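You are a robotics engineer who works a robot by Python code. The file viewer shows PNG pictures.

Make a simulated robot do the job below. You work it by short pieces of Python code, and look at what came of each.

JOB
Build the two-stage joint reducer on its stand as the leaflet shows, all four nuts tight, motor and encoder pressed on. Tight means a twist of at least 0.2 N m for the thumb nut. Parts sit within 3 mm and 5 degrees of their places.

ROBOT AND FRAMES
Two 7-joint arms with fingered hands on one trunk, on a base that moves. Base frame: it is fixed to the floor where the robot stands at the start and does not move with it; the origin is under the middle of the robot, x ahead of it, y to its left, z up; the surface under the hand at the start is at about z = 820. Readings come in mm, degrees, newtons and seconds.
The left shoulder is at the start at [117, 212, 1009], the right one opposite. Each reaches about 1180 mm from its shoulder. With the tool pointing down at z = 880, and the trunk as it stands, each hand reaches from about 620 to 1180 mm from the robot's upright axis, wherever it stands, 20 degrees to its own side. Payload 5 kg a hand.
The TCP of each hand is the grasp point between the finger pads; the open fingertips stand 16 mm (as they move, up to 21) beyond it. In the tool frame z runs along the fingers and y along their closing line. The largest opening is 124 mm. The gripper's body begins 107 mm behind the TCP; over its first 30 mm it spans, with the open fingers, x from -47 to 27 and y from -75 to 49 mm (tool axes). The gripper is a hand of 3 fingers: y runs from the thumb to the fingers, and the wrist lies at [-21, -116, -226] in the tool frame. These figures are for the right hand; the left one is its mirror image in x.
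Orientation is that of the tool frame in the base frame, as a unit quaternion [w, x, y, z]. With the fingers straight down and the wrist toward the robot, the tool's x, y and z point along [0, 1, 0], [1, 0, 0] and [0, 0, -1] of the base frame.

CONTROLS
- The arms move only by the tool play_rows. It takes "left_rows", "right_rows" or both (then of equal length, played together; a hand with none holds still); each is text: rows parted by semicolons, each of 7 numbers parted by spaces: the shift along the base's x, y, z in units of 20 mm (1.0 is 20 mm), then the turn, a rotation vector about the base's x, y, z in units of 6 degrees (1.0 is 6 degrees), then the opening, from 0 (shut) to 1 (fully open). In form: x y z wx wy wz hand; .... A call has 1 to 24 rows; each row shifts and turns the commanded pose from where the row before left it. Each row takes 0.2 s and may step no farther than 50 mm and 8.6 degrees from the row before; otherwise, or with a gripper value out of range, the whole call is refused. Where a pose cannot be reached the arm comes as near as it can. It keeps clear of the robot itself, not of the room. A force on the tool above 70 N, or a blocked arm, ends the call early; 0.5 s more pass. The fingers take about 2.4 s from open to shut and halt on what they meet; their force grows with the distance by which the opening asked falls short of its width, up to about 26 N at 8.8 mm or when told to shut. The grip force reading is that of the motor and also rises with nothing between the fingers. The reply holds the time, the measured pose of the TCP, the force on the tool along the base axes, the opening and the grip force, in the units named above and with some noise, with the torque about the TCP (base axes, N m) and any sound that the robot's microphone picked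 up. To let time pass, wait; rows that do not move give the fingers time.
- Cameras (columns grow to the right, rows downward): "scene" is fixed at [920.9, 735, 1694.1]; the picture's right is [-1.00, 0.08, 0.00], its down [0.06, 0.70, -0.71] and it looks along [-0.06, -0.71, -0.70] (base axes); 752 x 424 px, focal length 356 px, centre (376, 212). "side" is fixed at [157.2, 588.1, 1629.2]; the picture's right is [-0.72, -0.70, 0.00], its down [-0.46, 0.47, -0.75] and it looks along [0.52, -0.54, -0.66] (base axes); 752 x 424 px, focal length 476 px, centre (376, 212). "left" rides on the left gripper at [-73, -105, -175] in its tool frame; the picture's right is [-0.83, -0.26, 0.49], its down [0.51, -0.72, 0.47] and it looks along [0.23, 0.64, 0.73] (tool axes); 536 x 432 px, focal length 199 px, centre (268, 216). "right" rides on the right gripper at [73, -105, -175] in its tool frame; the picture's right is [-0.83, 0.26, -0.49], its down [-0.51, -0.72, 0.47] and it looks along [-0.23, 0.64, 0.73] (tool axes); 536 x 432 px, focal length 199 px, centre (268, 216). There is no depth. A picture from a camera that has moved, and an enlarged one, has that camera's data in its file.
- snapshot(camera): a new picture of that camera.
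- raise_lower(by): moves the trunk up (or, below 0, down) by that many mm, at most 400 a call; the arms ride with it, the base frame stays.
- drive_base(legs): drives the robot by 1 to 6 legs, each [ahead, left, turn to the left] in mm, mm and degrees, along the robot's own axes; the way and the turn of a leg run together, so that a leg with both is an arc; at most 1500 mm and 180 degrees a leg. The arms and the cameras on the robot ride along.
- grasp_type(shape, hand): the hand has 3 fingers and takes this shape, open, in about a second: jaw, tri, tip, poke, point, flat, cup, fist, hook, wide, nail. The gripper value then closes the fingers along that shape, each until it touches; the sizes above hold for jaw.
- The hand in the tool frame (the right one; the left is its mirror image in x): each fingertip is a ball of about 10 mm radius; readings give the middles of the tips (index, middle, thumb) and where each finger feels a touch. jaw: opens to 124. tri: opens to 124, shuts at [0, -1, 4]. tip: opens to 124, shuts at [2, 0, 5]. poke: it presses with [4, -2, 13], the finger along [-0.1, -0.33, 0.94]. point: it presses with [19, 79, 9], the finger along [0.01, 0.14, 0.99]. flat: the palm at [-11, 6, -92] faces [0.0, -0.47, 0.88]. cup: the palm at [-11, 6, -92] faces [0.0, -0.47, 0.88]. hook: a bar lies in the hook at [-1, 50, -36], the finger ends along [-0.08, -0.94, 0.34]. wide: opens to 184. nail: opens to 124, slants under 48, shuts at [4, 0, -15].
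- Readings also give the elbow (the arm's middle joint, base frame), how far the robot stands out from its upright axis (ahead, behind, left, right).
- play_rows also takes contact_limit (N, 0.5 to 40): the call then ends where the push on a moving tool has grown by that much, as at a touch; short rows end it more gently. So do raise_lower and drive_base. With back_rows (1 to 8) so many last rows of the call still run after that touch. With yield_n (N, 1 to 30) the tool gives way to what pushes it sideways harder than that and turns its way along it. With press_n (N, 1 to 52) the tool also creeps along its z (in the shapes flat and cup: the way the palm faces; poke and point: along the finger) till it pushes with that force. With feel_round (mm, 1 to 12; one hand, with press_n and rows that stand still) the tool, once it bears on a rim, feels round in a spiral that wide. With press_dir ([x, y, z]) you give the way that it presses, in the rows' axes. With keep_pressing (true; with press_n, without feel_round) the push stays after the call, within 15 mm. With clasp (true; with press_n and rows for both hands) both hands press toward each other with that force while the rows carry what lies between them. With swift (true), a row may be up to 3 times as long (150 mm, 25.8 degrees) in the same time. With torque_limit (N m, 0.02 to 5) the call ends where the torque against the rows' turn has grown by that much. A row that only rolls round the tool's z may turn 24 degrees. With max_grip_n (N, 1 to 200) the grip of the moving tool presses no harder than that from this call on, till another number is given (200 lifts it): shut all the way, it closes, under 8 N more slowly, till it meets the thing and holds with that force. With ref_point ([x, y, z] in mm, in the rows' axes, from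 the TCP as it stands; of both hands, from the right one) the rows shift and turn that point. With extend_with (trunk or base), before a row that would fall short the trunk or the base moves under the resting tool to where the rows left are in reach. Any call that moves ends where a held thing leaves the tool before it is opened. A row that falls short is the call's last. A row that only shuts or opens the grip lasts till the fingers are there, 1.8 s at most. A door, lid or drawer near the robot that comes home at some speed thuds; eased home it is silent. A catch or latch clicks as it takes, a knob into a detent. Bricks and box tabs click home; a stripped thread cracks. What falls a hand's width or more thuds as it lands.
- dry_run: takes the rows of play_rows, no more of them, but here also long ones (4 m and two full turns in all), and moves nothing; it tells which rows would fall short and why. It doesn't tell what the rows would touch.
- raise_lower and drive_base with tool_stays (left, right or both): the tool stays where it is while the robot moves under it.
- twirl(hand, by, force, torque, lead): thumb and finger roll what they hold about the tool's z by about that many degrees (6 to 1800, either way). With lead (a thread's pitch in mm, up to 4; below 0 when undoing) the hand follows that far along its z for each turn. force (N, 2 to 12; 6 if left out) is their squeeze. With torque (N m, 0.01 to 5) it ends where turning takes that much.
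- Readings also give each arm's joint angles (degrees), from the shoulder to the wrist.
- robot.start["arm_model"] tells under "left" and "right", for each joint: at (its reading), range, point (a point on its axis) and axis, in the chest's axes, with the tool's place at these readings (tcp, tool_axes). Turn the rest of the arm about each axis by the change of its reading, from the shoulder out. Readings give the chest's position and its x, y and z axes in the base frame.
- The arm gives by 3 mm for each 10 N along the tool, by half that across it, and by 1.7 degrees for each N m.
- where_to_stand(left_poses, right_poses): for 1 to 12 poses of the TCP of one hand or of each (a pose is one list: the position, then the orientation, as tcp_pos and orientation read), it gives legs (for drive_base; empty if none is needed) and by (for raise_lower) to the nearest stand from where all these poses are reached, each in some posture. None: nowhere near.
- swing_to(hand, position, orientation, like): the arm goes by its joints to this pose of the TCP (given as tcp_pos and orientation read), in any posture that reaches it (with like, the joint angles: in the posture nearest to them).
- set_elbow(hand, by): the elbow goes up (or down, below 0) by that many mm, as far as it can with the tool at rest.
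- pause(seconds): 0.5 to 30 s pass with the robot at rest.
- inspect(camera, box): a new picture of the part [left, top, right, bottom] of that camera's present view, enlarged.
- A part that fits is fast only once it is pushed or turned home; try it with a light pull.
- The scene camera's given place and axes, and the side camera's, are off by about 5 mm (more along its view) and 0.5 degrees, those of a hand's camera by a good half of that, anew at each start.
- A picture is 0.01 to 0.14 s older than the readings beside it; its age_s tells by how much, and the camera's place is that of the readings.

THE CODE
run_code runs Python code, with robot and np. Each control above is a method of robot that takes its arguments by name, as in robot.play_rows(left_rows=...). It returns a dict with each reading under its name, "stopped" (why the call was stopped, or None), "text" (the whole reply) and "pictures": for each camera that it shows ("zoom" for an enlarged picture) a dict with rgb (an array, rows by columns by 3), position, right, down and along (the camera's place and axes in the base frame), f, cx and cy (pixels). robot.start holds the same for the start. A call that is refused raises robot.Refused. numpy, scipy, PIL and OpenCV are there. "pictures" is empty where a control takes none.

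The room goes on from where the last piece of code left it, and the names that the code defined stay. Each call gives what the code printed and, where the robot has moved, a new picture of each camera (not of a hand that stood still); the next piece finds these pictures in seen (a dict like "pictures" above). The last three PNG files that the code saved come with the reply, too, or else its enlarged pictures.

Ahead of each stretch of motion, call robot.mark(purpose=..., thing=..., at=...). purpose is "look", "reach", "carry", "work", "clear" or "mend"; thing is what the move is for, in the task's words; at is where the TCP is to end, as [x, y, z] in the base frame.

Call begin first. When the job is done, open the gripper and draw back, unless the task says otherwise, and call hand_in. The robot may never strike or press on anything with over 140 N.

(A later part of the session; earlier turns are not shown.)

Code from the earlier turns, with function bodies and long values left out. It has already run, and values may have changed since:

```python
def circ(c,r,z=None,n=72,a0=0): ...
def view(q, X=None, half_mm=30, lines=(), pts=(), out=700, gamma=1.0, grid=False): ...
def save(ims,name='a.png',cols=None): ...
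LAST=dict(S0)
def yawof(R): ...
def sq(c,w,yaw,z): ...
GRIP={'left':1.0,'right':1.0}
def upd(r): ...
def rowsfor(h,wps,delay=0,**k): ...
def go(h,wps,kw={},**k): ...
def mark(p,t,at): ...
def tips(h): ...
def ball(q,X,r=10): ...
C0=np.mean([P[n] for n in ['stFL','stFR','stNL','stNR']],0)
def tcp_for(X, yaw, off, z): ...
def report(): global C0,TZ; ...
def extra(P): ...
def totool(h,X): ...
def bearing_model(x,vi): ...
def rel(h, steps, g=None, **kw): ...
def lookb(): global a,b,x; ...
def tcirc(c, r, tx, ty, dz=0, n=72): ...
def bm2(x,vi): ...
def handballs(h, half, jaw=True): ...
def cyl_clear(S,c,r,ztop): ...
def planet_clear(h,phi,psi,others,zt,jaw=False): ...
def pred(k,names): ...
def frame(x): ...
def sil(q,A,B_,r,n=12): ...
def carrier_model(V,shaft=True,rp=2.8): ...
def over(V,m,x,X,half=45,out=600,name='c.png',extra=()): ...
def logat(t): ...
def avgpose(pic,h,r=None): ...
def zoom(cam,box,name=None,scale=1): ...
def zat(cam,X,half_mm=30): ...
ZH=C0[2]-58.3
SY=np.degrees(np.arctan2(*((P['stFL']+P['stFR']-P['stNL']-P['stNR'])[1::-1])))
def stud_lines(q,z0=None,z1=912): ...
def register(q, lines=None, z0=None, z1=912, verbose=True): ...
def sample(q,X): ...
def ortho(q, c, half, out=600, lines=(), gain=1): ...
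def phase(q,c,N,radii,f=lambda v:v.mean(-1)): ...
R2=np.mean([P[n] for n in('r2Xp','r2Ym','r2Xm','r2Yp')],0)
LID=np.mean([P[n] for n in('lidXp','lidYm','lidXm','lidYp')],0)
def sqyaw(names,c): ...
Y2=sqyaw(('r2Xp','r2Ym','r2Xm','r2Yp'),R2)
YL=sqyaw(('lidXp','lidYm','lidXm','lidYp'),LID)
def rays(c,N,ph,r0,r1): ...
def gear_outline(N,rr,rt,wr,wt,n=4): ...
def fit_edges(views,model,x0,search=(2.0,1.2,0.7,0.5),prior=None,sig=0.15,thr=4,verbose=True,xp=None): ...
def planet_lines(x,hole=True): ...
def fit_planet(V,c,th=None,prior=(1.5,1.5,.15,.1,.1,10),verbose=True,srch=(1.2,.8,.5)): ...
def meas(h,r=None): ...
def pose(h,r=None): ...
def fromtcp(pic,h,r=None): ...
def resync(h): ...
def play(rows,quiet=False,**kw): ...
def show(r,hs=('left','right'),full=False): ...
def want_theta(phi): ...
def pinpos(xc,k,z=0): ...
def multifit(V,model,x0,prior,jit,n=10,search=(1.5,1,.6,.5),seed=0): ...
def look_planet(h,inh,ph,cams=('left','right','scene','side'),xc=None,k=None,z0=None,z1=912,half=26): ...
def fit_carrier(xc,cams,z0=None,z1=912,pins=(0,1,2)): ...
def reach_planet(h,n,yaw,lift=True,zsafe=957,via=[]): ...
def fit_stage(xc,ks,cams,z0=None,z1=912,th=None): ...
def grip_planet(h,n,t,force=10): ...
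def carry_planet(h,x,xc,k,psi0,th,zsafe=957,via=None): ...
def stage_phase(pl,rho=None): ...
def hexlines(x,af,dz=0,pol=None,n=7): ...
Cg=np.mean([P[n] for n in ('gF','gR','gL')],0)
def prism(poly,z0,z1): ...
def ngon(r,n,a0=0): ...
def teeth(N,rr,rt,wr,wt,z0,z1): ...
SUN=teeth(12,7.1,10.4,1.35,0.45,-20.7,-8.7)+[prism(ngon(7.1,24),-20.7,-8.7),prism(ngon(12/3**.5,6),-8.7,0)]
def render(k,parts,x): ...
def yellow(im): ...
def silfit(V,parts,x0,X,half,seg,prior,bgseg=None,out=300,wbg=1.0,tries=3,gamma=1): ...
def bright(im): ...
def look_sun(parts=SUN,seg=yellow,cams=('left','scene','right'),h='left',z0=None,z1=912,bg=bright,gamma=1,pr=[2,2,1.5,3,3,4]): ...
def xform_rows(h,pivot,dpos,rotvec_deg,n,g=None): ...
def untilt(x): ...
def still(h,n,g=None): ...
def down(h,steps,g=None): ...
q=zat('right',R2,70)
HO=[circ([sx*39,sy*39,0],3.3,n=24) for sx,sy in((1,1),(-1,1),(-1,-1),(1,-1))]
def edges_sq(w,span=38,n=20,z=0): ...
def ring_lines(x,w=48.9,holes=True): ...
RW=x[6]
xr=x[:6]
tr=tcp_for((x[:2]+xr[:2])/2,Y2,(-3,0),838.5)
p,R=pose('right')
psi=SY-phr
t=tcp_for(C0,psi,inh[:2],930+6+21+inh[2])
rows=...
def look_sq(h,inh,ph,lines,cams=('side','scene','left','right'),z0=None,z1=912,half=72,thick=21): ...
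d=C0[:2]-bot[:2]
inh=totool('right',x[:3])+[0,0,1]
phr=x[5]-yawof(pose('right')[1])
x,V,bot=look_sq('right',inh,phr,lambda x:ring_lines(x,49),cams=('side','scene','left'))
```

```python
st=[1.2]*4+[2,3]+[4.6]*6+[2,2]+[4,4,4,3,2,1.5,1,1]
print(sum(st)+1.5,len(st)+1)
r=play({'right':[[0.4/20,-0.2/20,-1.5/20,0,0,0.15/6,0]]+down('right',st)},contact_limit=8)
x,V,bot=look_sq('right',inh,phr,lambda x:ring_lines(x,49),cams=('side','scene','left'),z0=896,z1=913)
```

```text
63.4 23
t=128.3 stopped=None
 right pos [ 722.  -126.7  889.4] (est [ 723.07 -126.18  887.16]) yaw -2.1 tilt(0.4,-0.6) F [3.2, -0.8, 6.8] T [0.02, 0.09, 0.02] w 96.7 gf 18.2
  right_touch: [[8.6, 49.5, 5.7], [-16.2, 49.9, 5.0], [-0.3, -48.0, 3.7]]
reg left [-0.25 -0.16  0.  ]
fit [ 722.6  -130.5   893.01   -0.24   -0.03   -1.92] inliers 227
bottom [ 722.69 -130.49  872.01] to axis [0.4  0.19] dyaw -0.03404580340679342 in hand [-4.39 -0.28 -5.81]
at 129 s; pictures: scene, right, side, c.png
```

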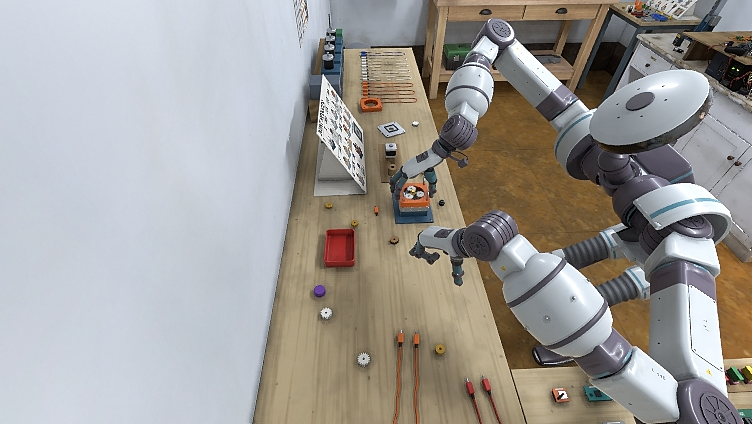

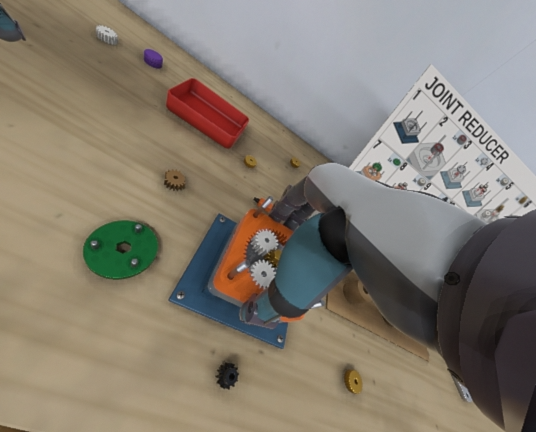

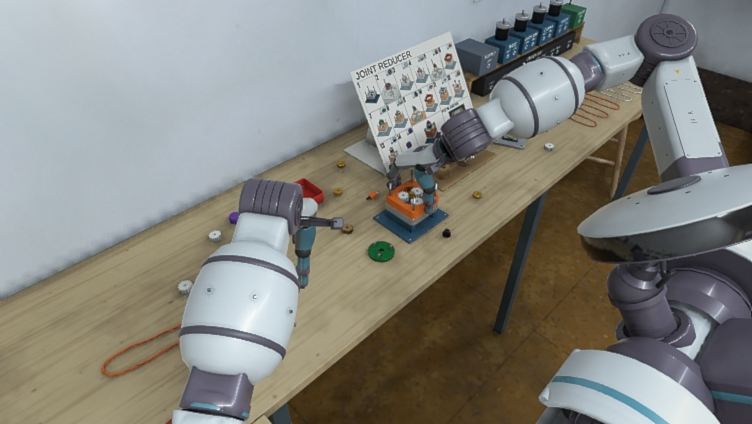

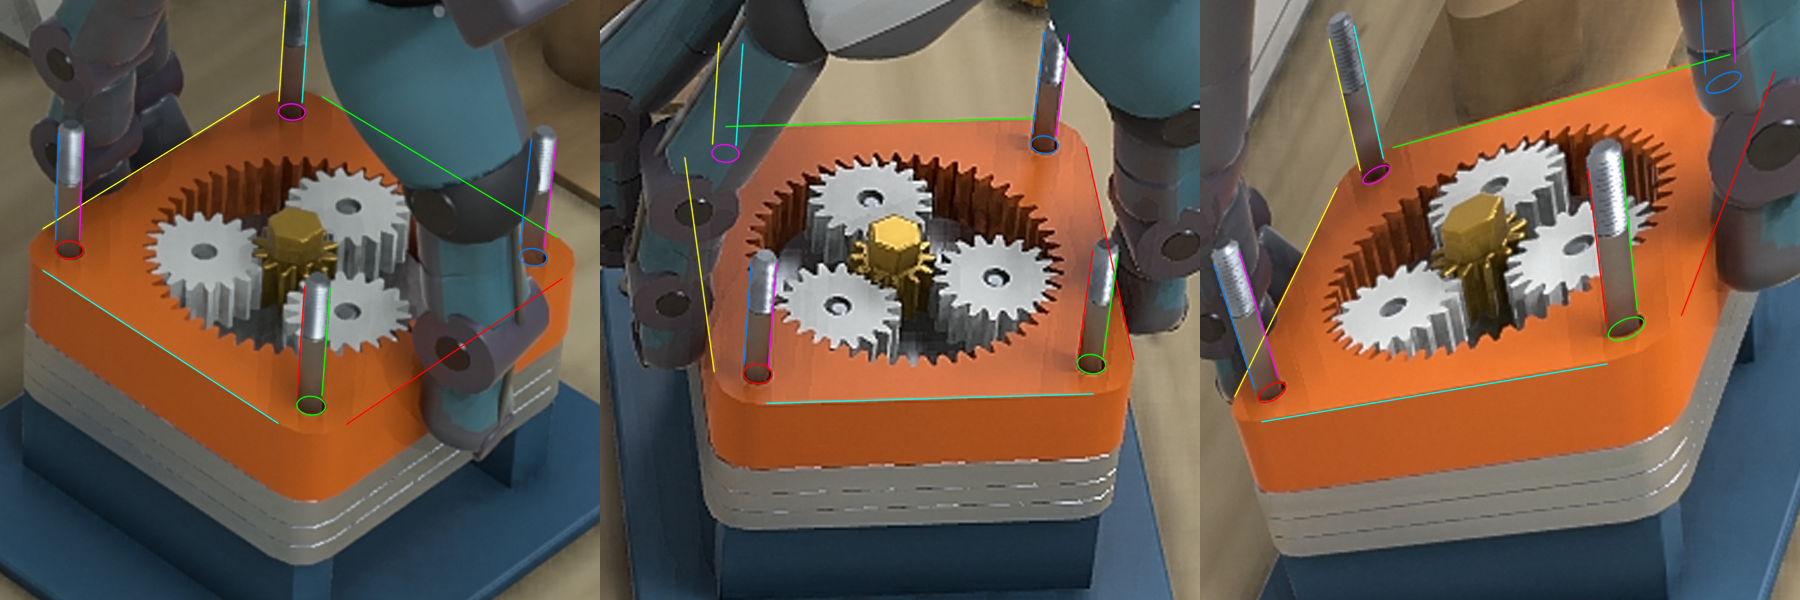

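```python
mark('clear','ring gear',[700,-470,985])
r=rel('right',[(0,0,0.5,0,0.9)],quiet=True)
p,R=pose('right')
r=go('right',[([p[0],p[1],905],None,0.9),([p[0],p[1]-3,972],None,0.9),([700,-470,985],28,0.42)],rad=30)
mark('reach','green carrier',[*Cg[:2],836])
r=upd(robot.grasp_type(shape='jaw',hand='left')); GRIP['left']=1.0
X=np.array([*C0[:2],898.])
V=[register(zat(c_,X,70),z0=896) if c_ in('left','right') else zat(c_,X,30) for c_ in('side','scene','left','right')]
xs=silfit(V,[SUN[-1]],[724.8,-131,900.5,0,0,25],X,18,yellow,[1,1,.5,.5,.5,4],None) if False else None
def hexm(x,i):
    L=hexlines(x,11.6,dz=-0.3); return L
xh=multifit(V,hexm,[724.8,-131,900.5,0,0,25],(2,2,1,.5,.5,8),np.array([.6,.6,.3,0,0,3]),n=8,search=(1.2,.8,.5))
over(V,hexm,xh,X,16)
psis=np.arange(-90,31,5)
for phi0 in(xh[5]-30,xh[5]+30):
    ph_=[phi0%120+120*i for i in range(3)]
    for i in range(3):
        o=[ph_[j] for j in range(3) if j!=i]
        vr=[planet_clear('right',ph_[i],ps,[],912,True) for ps in np.arange(-30,91,5)]
        s='phi %.0f  right-first %.1f@%d'%(ph_[i],max(vr),np.arange(-30,91,5)[np.argmax(vr)])
        for oth in([o[0]],[o[1]],o):
            v=[planet_clear('left',ph_[i],ps,oth,912) for ps in psis]; s+='  left with %s: %.1f@%d'%(np.round(oth),max(v),psis[np.argmax(v)])
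        print(s)
```

```text
t=135.2 stopped=None
 right pos [ 701.3 -470.9  984.5] (est [ 700.45 -470.31  984.83]) yaw 28.0 tilt(-0.1,0.6) F [-0.6, 0.1, 0.2] T [0.02, 0.04, 0.0] w 51.9 gf 0.1
reg left [-0.3   0.06  0.  ]
reg right [-0.07  0.28  0.  ]
fit [ 725.31 -131.35  900.3    -0.89    0.28   25.64] inliers 127
phi 116  right-first 10.3@75  left with [236.]: 1.2@0  left with [356.]: 7.2@-90  left with [236. 356.]: -2.0@5
phi 236  right-first 5.4@80  left with [116.]: 4.2@0  left with [356.]: 11.2@-80  left with [116. 356.]: 1.2@-45
phi 356  right-first 13.7@5  left with [116.]: 7.2@30  left with [236.]: 7.9@-35  left with [116. 236.]: -1.0@-90
phi 56  right-first 1.6@90  left with [176.]: 10.7@-90  left with [296.]: 5.4@-40  left with [176. 296.]: 5.4@-40
phi 176  right-first 12.1@0  left with [56.]: 5.2@-25  left with [296.]: 6.3@20  left with [ 56. 296.]: 0.3@-90
phi 296  right-first 3.4@90  left with [56.]: 5.5@0  left with [176.]: 7.7@-90  left with [ 56. 176.]: -1.2@10
at 137 s; pictures: scene, right, side, c.png
```

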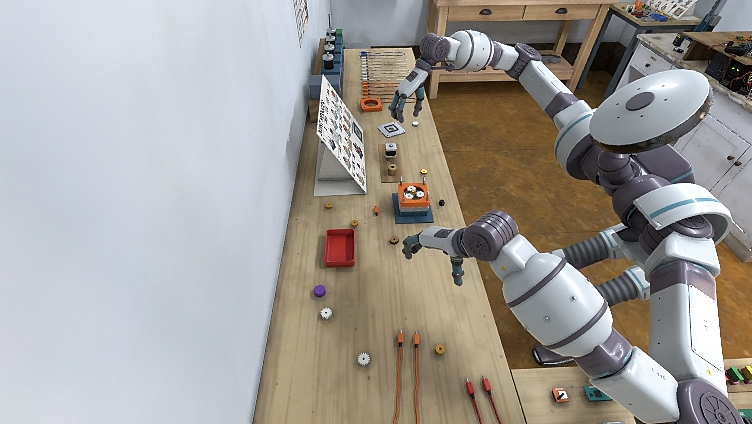

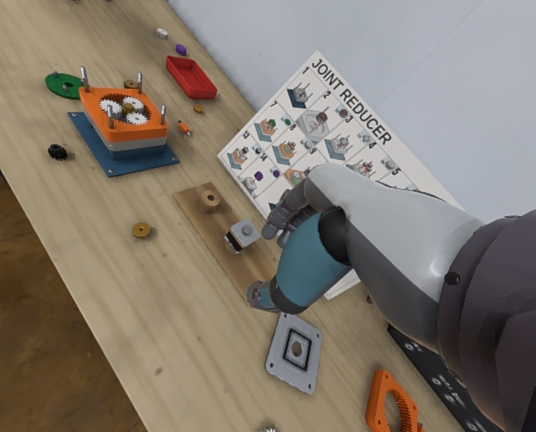

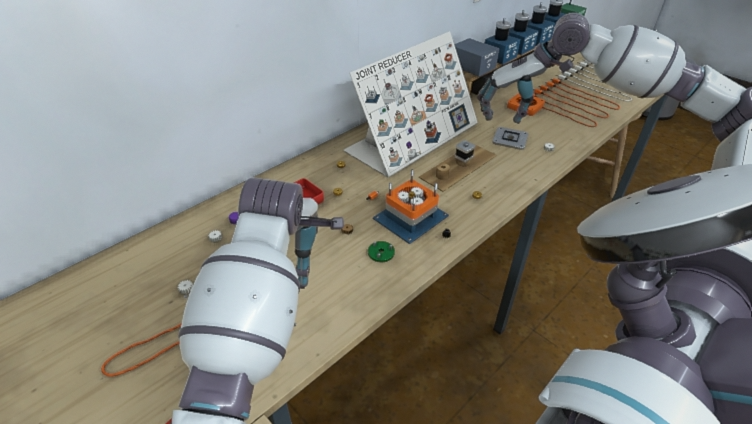

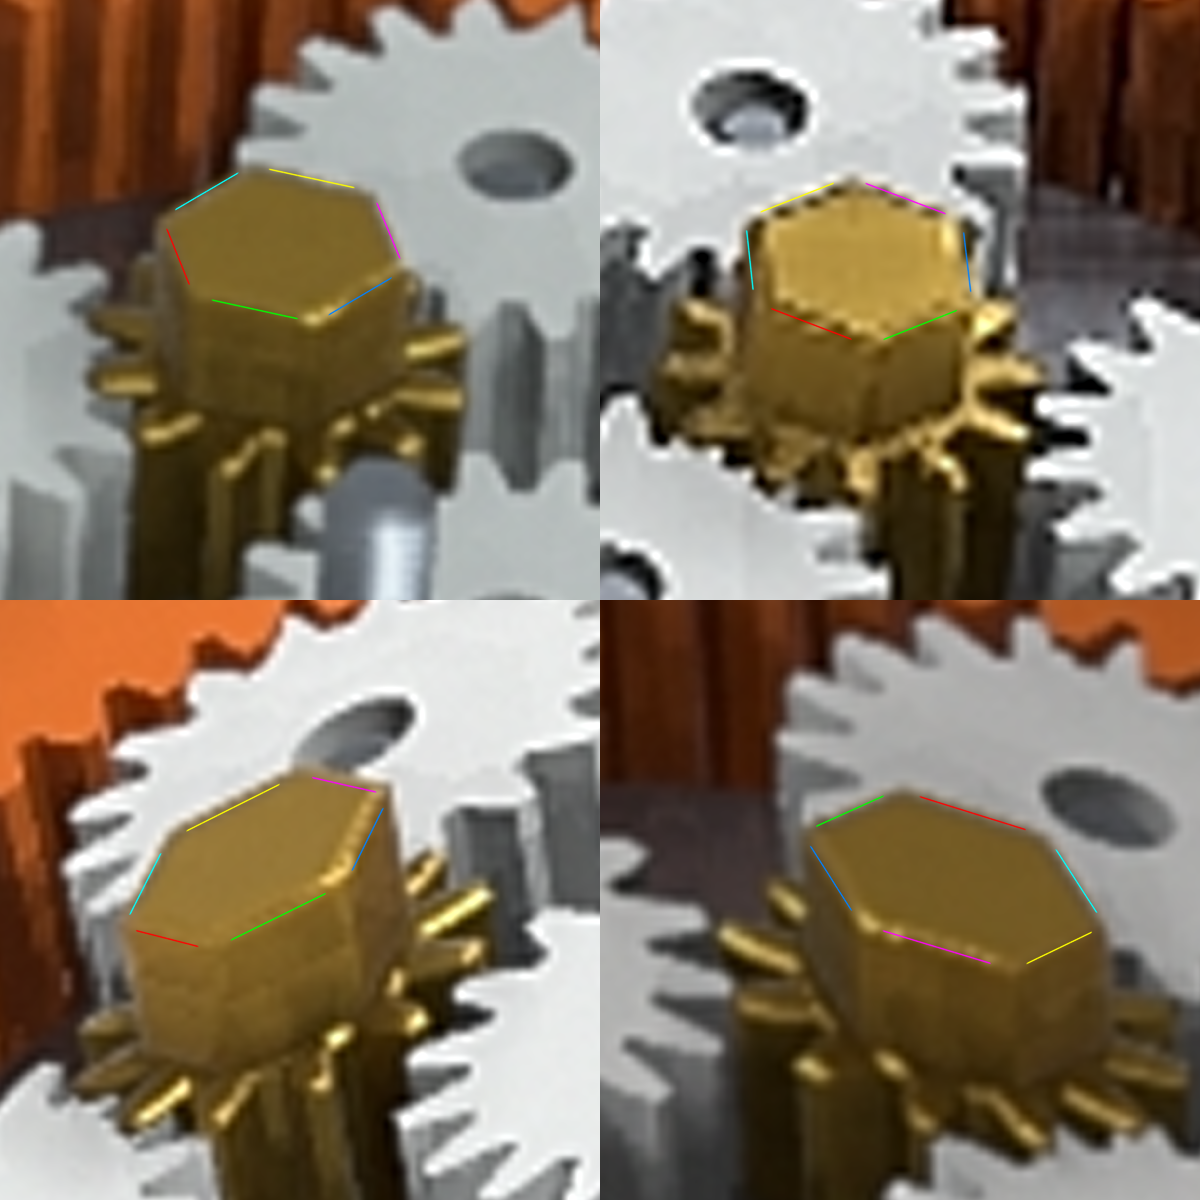

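```python
XH=xh.copy()
t=tcp_for(Cg,-56,(3,0.5),838.5)
rows=rowsfor('left',[([t[0]+3,t[1]+25,885],-56,0.62),([t[0],t[1],858],-56,0.61),(t,-56,0.61)],rad=20,vend=3,acc=12)
r=play({'left':rows})
r=play({'left':down('left',[0.8]*7)},contact_limit=2.0)
def green_model(V,hexh=True,pins=(0,1,2)):
    def m(x,vi):
        L=carrier_model(V,False)(x,vi); L=[L[0]]+[L[1+2*k+j] for k in pins for j in(0,1)]
        return L+(hexlines([*x[:5],x[5]+30],12.9) if hexh else [])
    return m
V=[zat(c_,Cg-[0,0,10],50) for c_ in('left','scene')]
xg=fit_edges(V[:1],green_model(V[:1]),[*Cg[:2],827.7,0,0,-2.5],prior=[2,2,.1,.1,.1,1]); print(totool('left',xg[:3]))
over(V,green_model(V),xg,xg[:3],55,out=700)
```

```text
t=141.4 stopped=None
 left pos [688.4  11.8 837.9] (est [688.6   11.48 838.29]) yaw -55.9 tilt(0.0,0.0) F [-0.1, -0.1, 0.0] T [-0.02, 0.03, -0.02] w 75.9 gf 0.2
t=143.2 stopped=stopped in row 7 (left hand): the force on the tool changed by as much as was asked; the commanded pose now lies on the row's line, as far along as the tool got
 left pos [688.   11.3 835.6] (est [688.   11.3 835.6]) yaw -55.9 tilt(0.0,-0.1) F [-0.3, 0.8, -0.1] T [-0.03, -0.05, 0.01] w 76.0 gf 0.1
  left_touch: [None, [9.5, 46.2, 16.0], None]
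  stopped in row 7 (left hand): the force on the tool changed by as much as was asked; the commanded pose now lies on the row's line, as far along as the tool got
edge fit [691.94  13.29 827.63   0.06  -0.11  -2.3 ] n 161 inliers 151
[4.38 0.55 7.96]
at 143 s; pictures: scene, left, side, c.png
```

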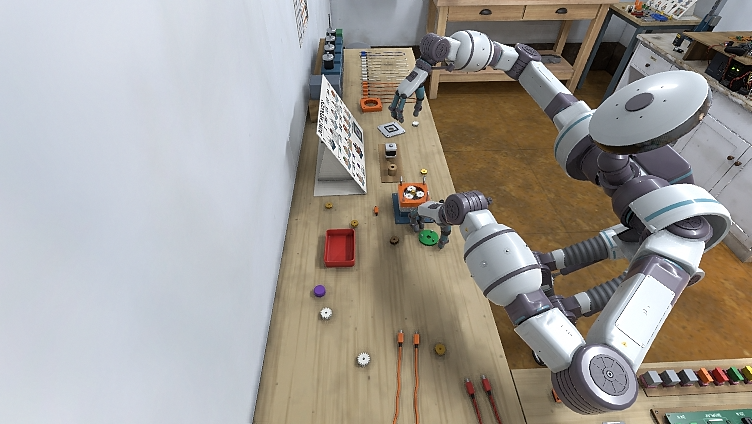

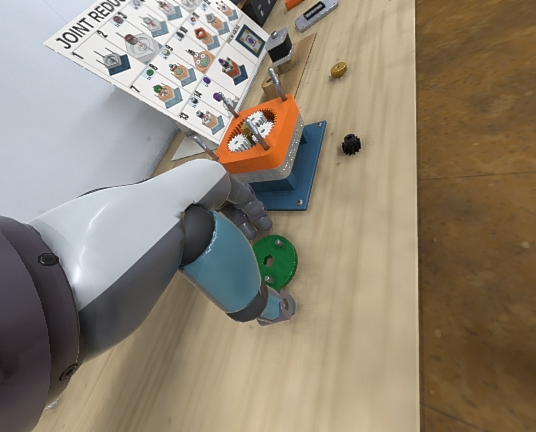

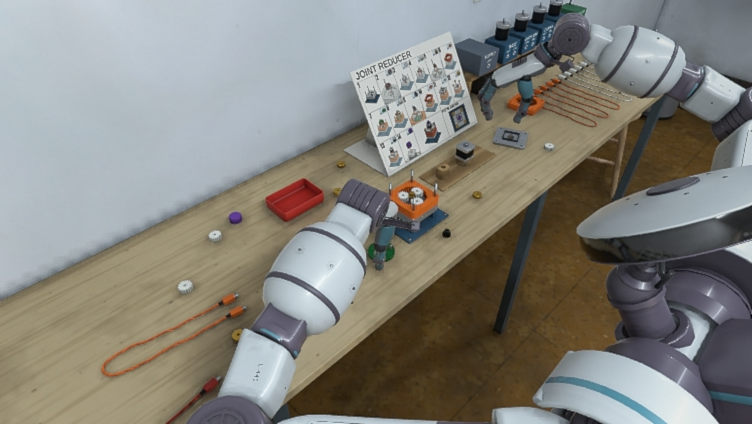

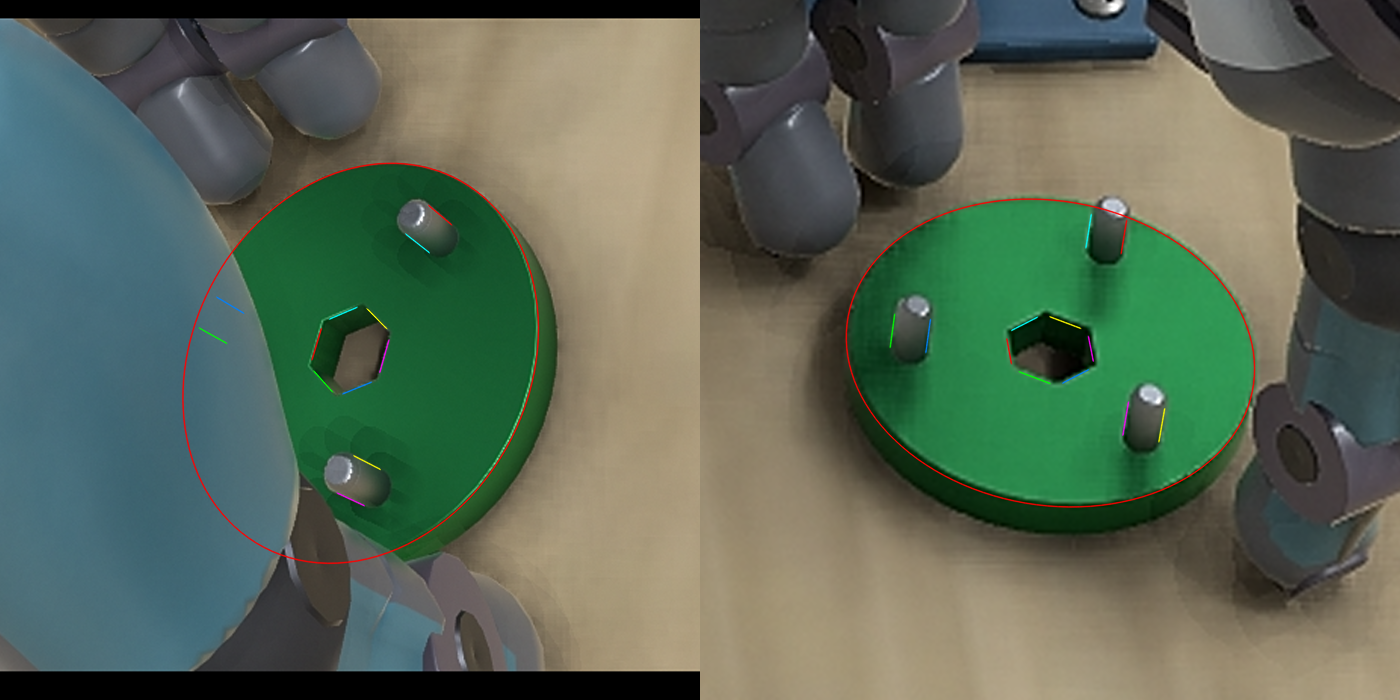

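```python
r=play({'left':still('left',1,0.52)+still('left',4,0.0)},press_n=2.5,max_grip_n=7)
print(LAST['left_fingertips'])
V=[zat(c_,Cg-[0,0,10],50) for c_ in('left','scene')]
xg=fit_edges(V,green_model(V),xg,prior=[3,3,1,2,2,5]); print(totool('left',xg[:3]))
over(V,green_model(V),xg,xg[:3],55,out=700)
```

```text
t=145.2 stopped=None
 left pos [688.   11.6 835.9] (est [688.    11.41 835.9 ]) yaw -55.9 tilt(0.0,-0.1) F [0.8, -0.5, 3.1] T [-0.05, -0.02, -0.04] w 55.2 gf 5.5
  left_mean force: [0.53, -0.03, 2.38]
  left_touch: [[-6.5, 32.2, 10.6], [13.7, 30.7, 9.7], [-1.0, -31.2, 8.9]]
[[-9.3, 37.1, 4.8], [15.1, 38.0, 5.8], [0.1, -38.0, 3.4]]
edge fit [691.43  14.24 828.19  -0.09  -0.74  -2.16] n 362 inliers 323
[ 4.44 -0.44  7.7 ]
at 145 s; pictures: scene, left, side, c.png
```

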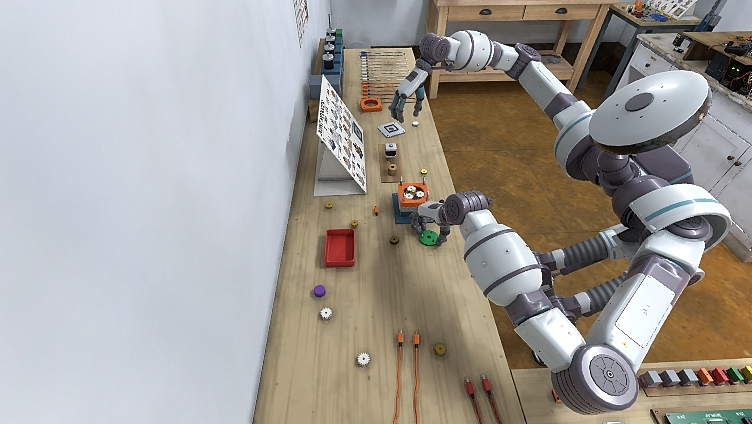

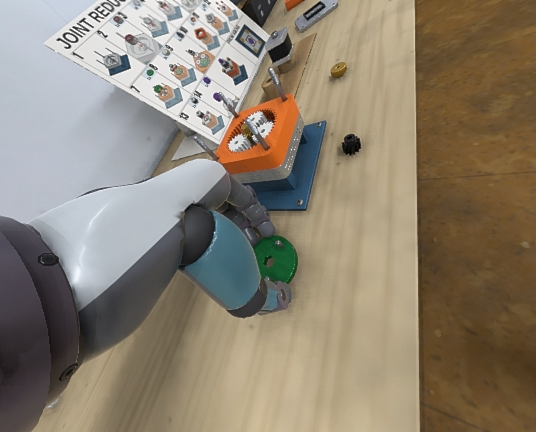

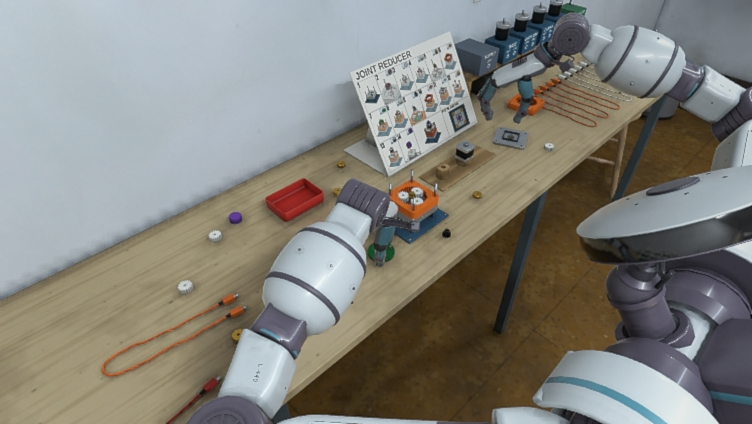

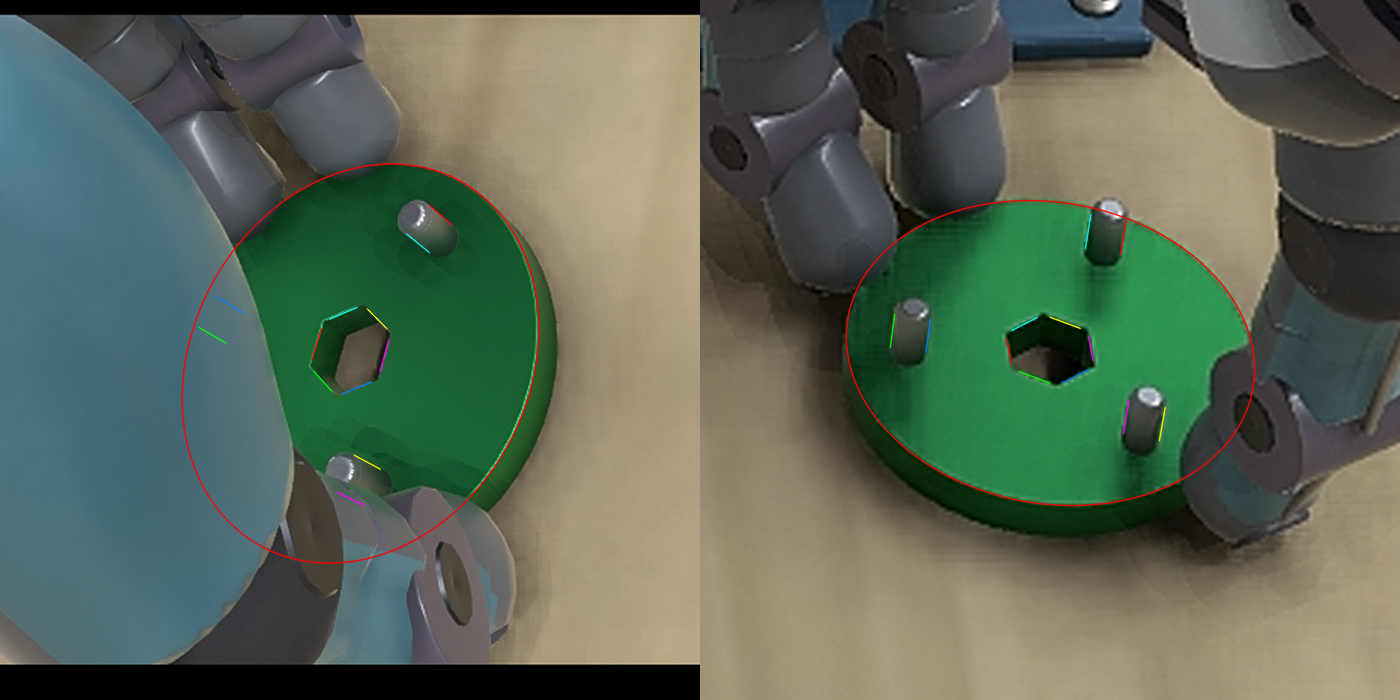

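```python
mark('carry','green carrier',[XH[0],XH[1]-4,909])
r=rel('left',[(0,0,2),(0,0,4),(0,0,5),(0,0,3)])
p,R=meas('left'); X=p+R.apply([4.4,-.4,8.5])
V=[zat(c_,X,50) for c_ in('left','scene')]
x=multifit(V,green_model(V),[*X,0,0,-2.2],[3,3,3,5,5,5],np.array([1,1,1,2,2,1]),n=4,search=(2.5,1.5,1,.5)); print(totool('left',x[:3]))
over(V,green_model(V),x,x[:3],55,out=700)
```

```text
t=146.7 stopped=stopped in row 4 (left hand): the held thing left the tool; the commanded pose is now the measured one
 left pos [688.2  12.6 846.7] (est [688.2  12.6 846.7]) yaw -55.9 tilt(0.0,0.0) F [-0.5, -0.6, -0.3] T [0.03, 0.0, -0.05] w 38.0 gf 7.0
  stopped in row 4 (left hand): the held thing left the tool; the commanded pose is now the measured one
fit [692.31  14.98 831.32   2.57  -2.04  -4.81] inliers 146
[ 4.74  0.33 15.38]
at 147 s; pictures: scene, left, side, c.png
```

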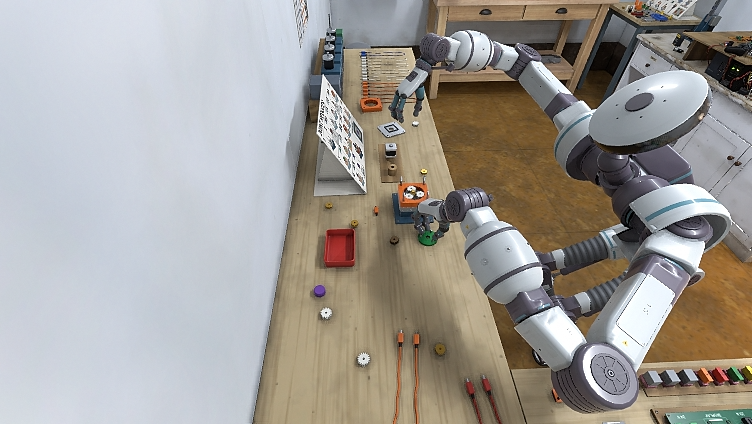

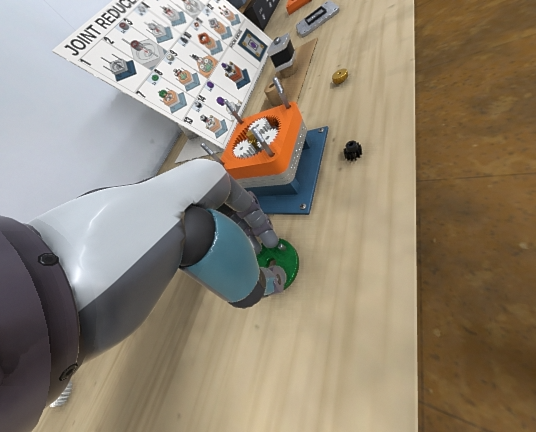

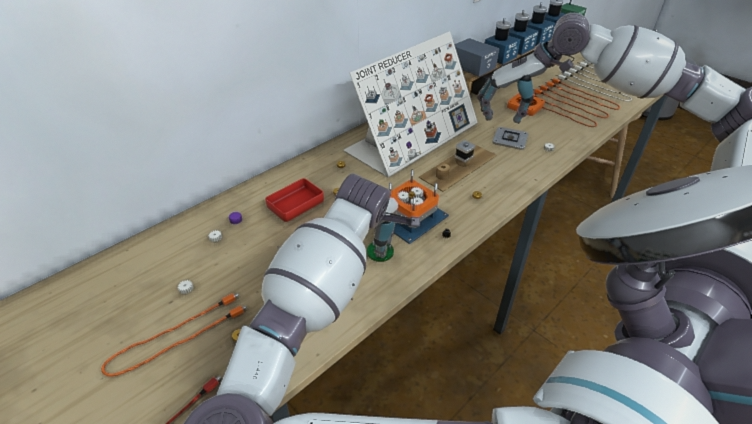

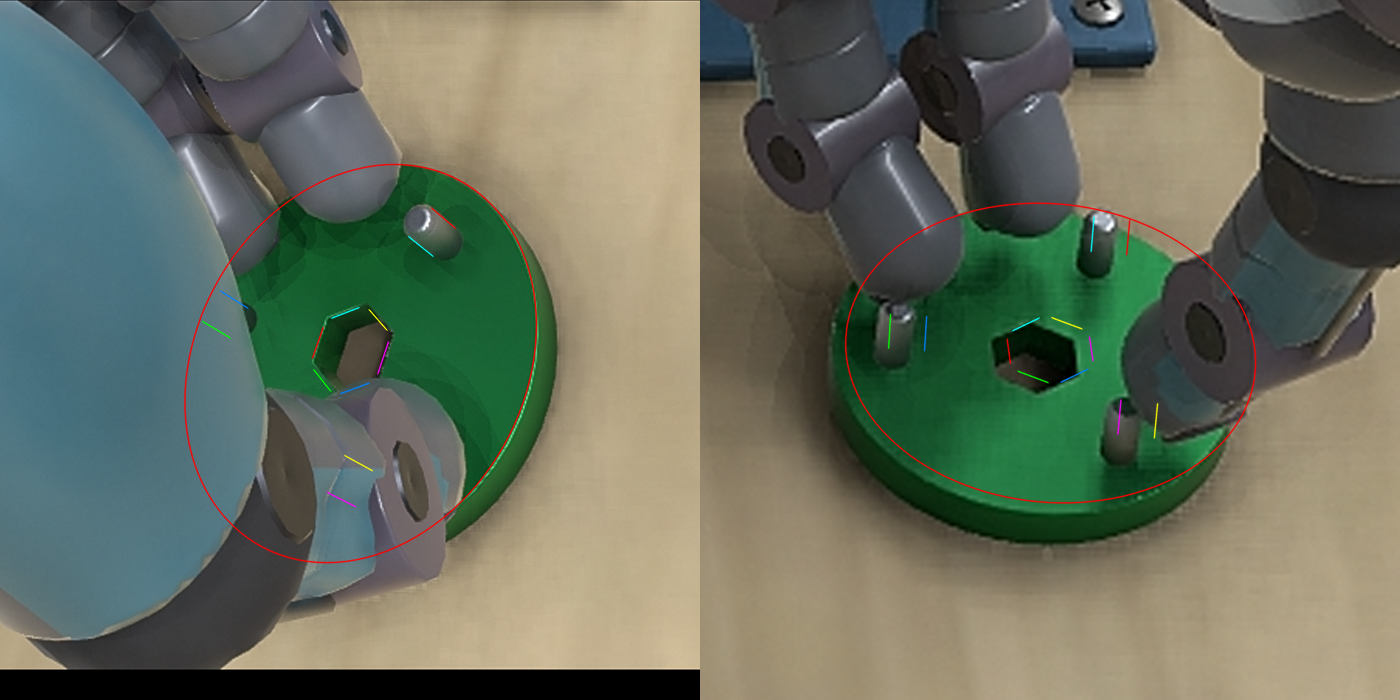

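```python
resync('left')
V=[zat(c_,[*Cg[:2],828],50) for c_ in('left','scene')]
xg=multifit(V,green_model(V),[693.5,14.5,827.8,0,0,-3],[3,3,.3,.3,.3,5],np.array([1,1,0,0,0,2]),n=6,search=(2.5,1.5,1,.5))
mid=(pinpos(xg,0)+pinpos(xg,1))/2; psi=xg[5]-30; print(mid,psi)
t=tcp_for(mid,psi,(-1,0),868)
mark('mend','green carrier',t)
r=go('left',[([*pose('left')[0][:2],858],-52,0.45),(t,psi,0.6)],vmax=25,acc=8,rad=5)
r=upd(robot.grasp_type(shape='nail',hand='left')); GRIP['left']=1.0; print(r['left_fingertips'],r['left_grip_width'])
r=play({'left':down('left',[2,3,3,2],0.50)}); print(r['left_fingertips'])
p,R=pose('left'); tp=tips('left')
V=[zat(c_,p-[0,0,10],60) for c_ in('left','scene','right')]
save([view(k,p-[0,0,10],60,[ball(k,tp[0]),ball(k,tp[2])],out=600) for k in V],'c.png')
```

```text
fit [694.33  13.88 828.28   0.2   -0.67  -5.3 ] inliers 257
[700.83  23.06 828.37] -35.297445288277515
t=148.9 stopped=None
 left pos [701.4  22.4 868.9] (est [701.41  23.36 868.31]) yaw -35.1 tilt(-0.0,-0.2) F [-0.3, -0.7, -0.4] T [0.02, -0.03, -0.01] w 58.8 gf 0.0
[[0.0, 71.0, 2.7], [12.9, -5.0, -55.6], [-0.7, -72.0, 1.3]] 124.1
t=151.2 stopped=None
 left pos [699.9  23.  858.5] (est [700.88  23.23 858.38]) yaw -35.2 tilt(-0.0,-0.2) F [0.8, -0.4, 0.2] T [0.0, -0.01, -0.04] w 63.5 gf 2.8
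[[-0.4, 40.6, -0.8], [13.2, -4.9, -55.8], [-0.9, -43.3, -2.9]]
at 151 s; pictures: scene, left, side, c.png
```

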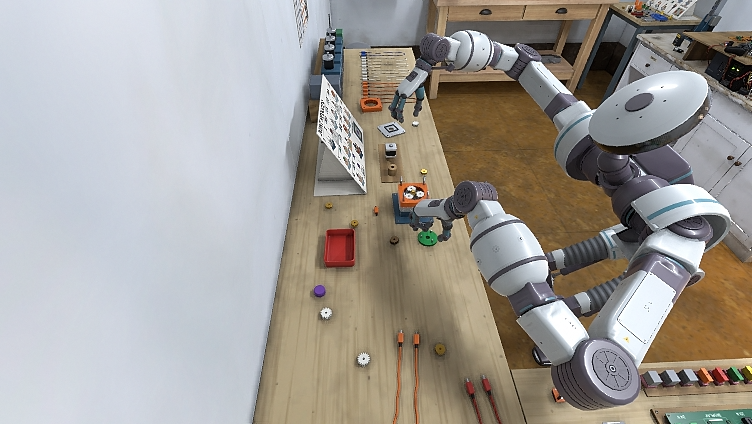

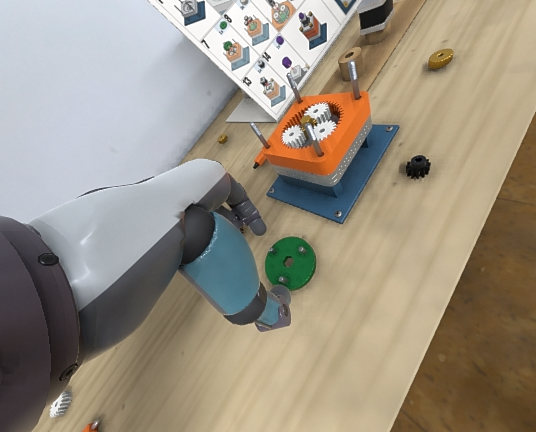

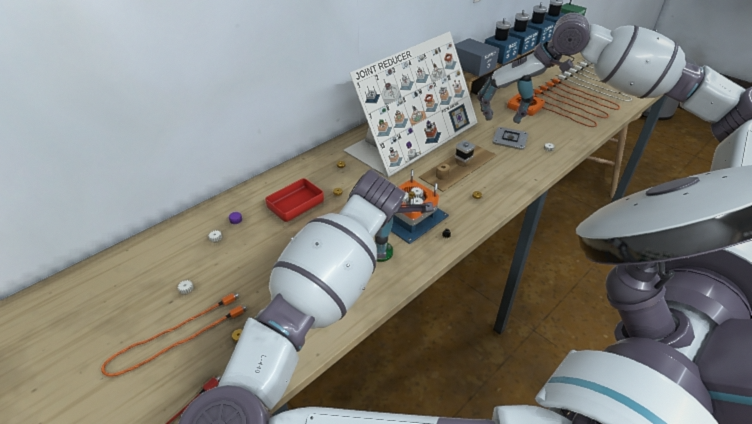

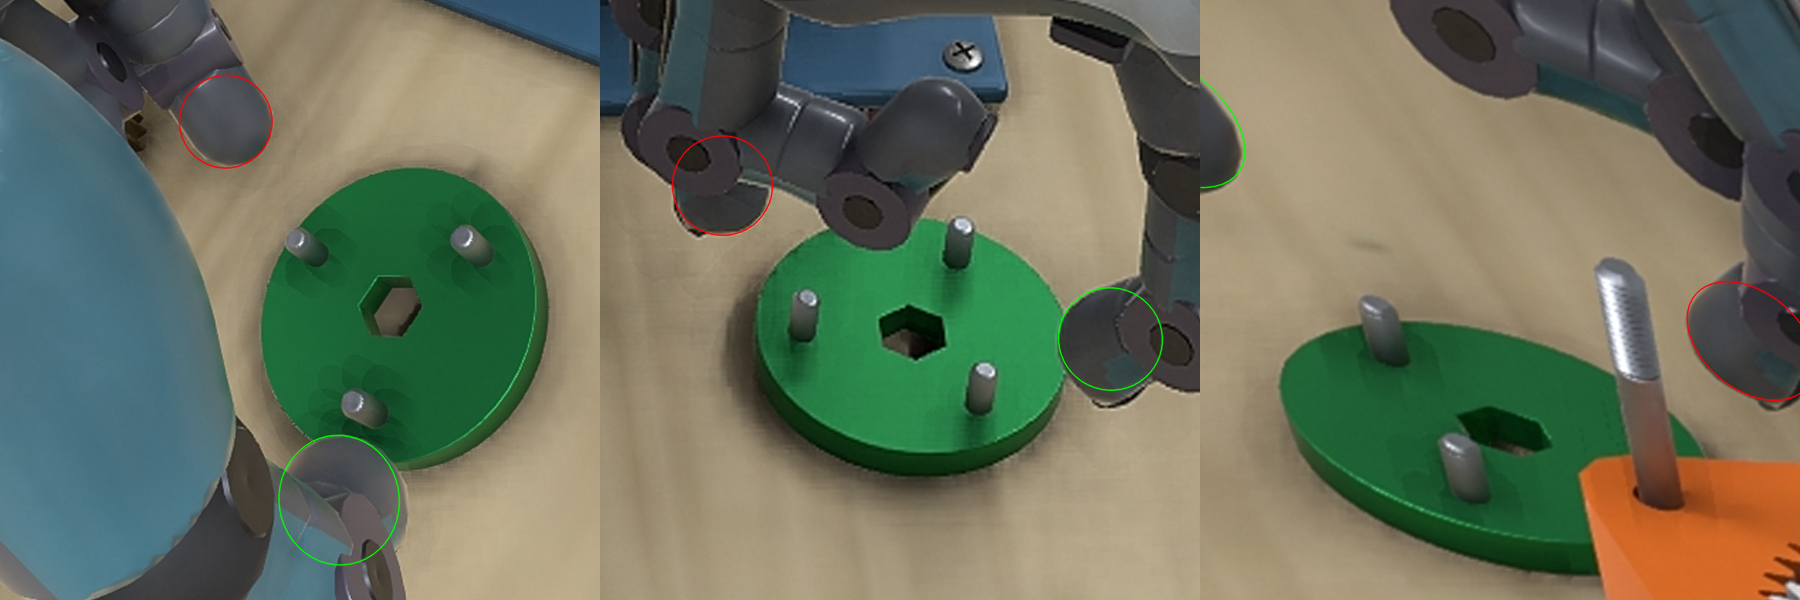

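```python
V=[zat('scene',tp[2],20),zat('scene',tp[0],20),zat('right',tp[2],20),zat('right',tp[0],20)]
save([view(k,t_,28,[ball(k,t_)],out=700,gamma=.7) for k,t_ in zip(V,[tp[2],tp[0],tp[2],tp[0]])],'c.png',2)
q=zat('side',LID,60); q2=zat('scene',LID,60)
save([view(k,LID,62,[sq(LID,98,YL,LID[2]),sq(LID,49,YL,LID[2]+6),sq(LID,49,YL,LID[2]),sq(LID,98,YL,820)],out=800) for k in(q,q2)],'b.png')
```

```text
at 151 s; pictures: c.png, b.png
```

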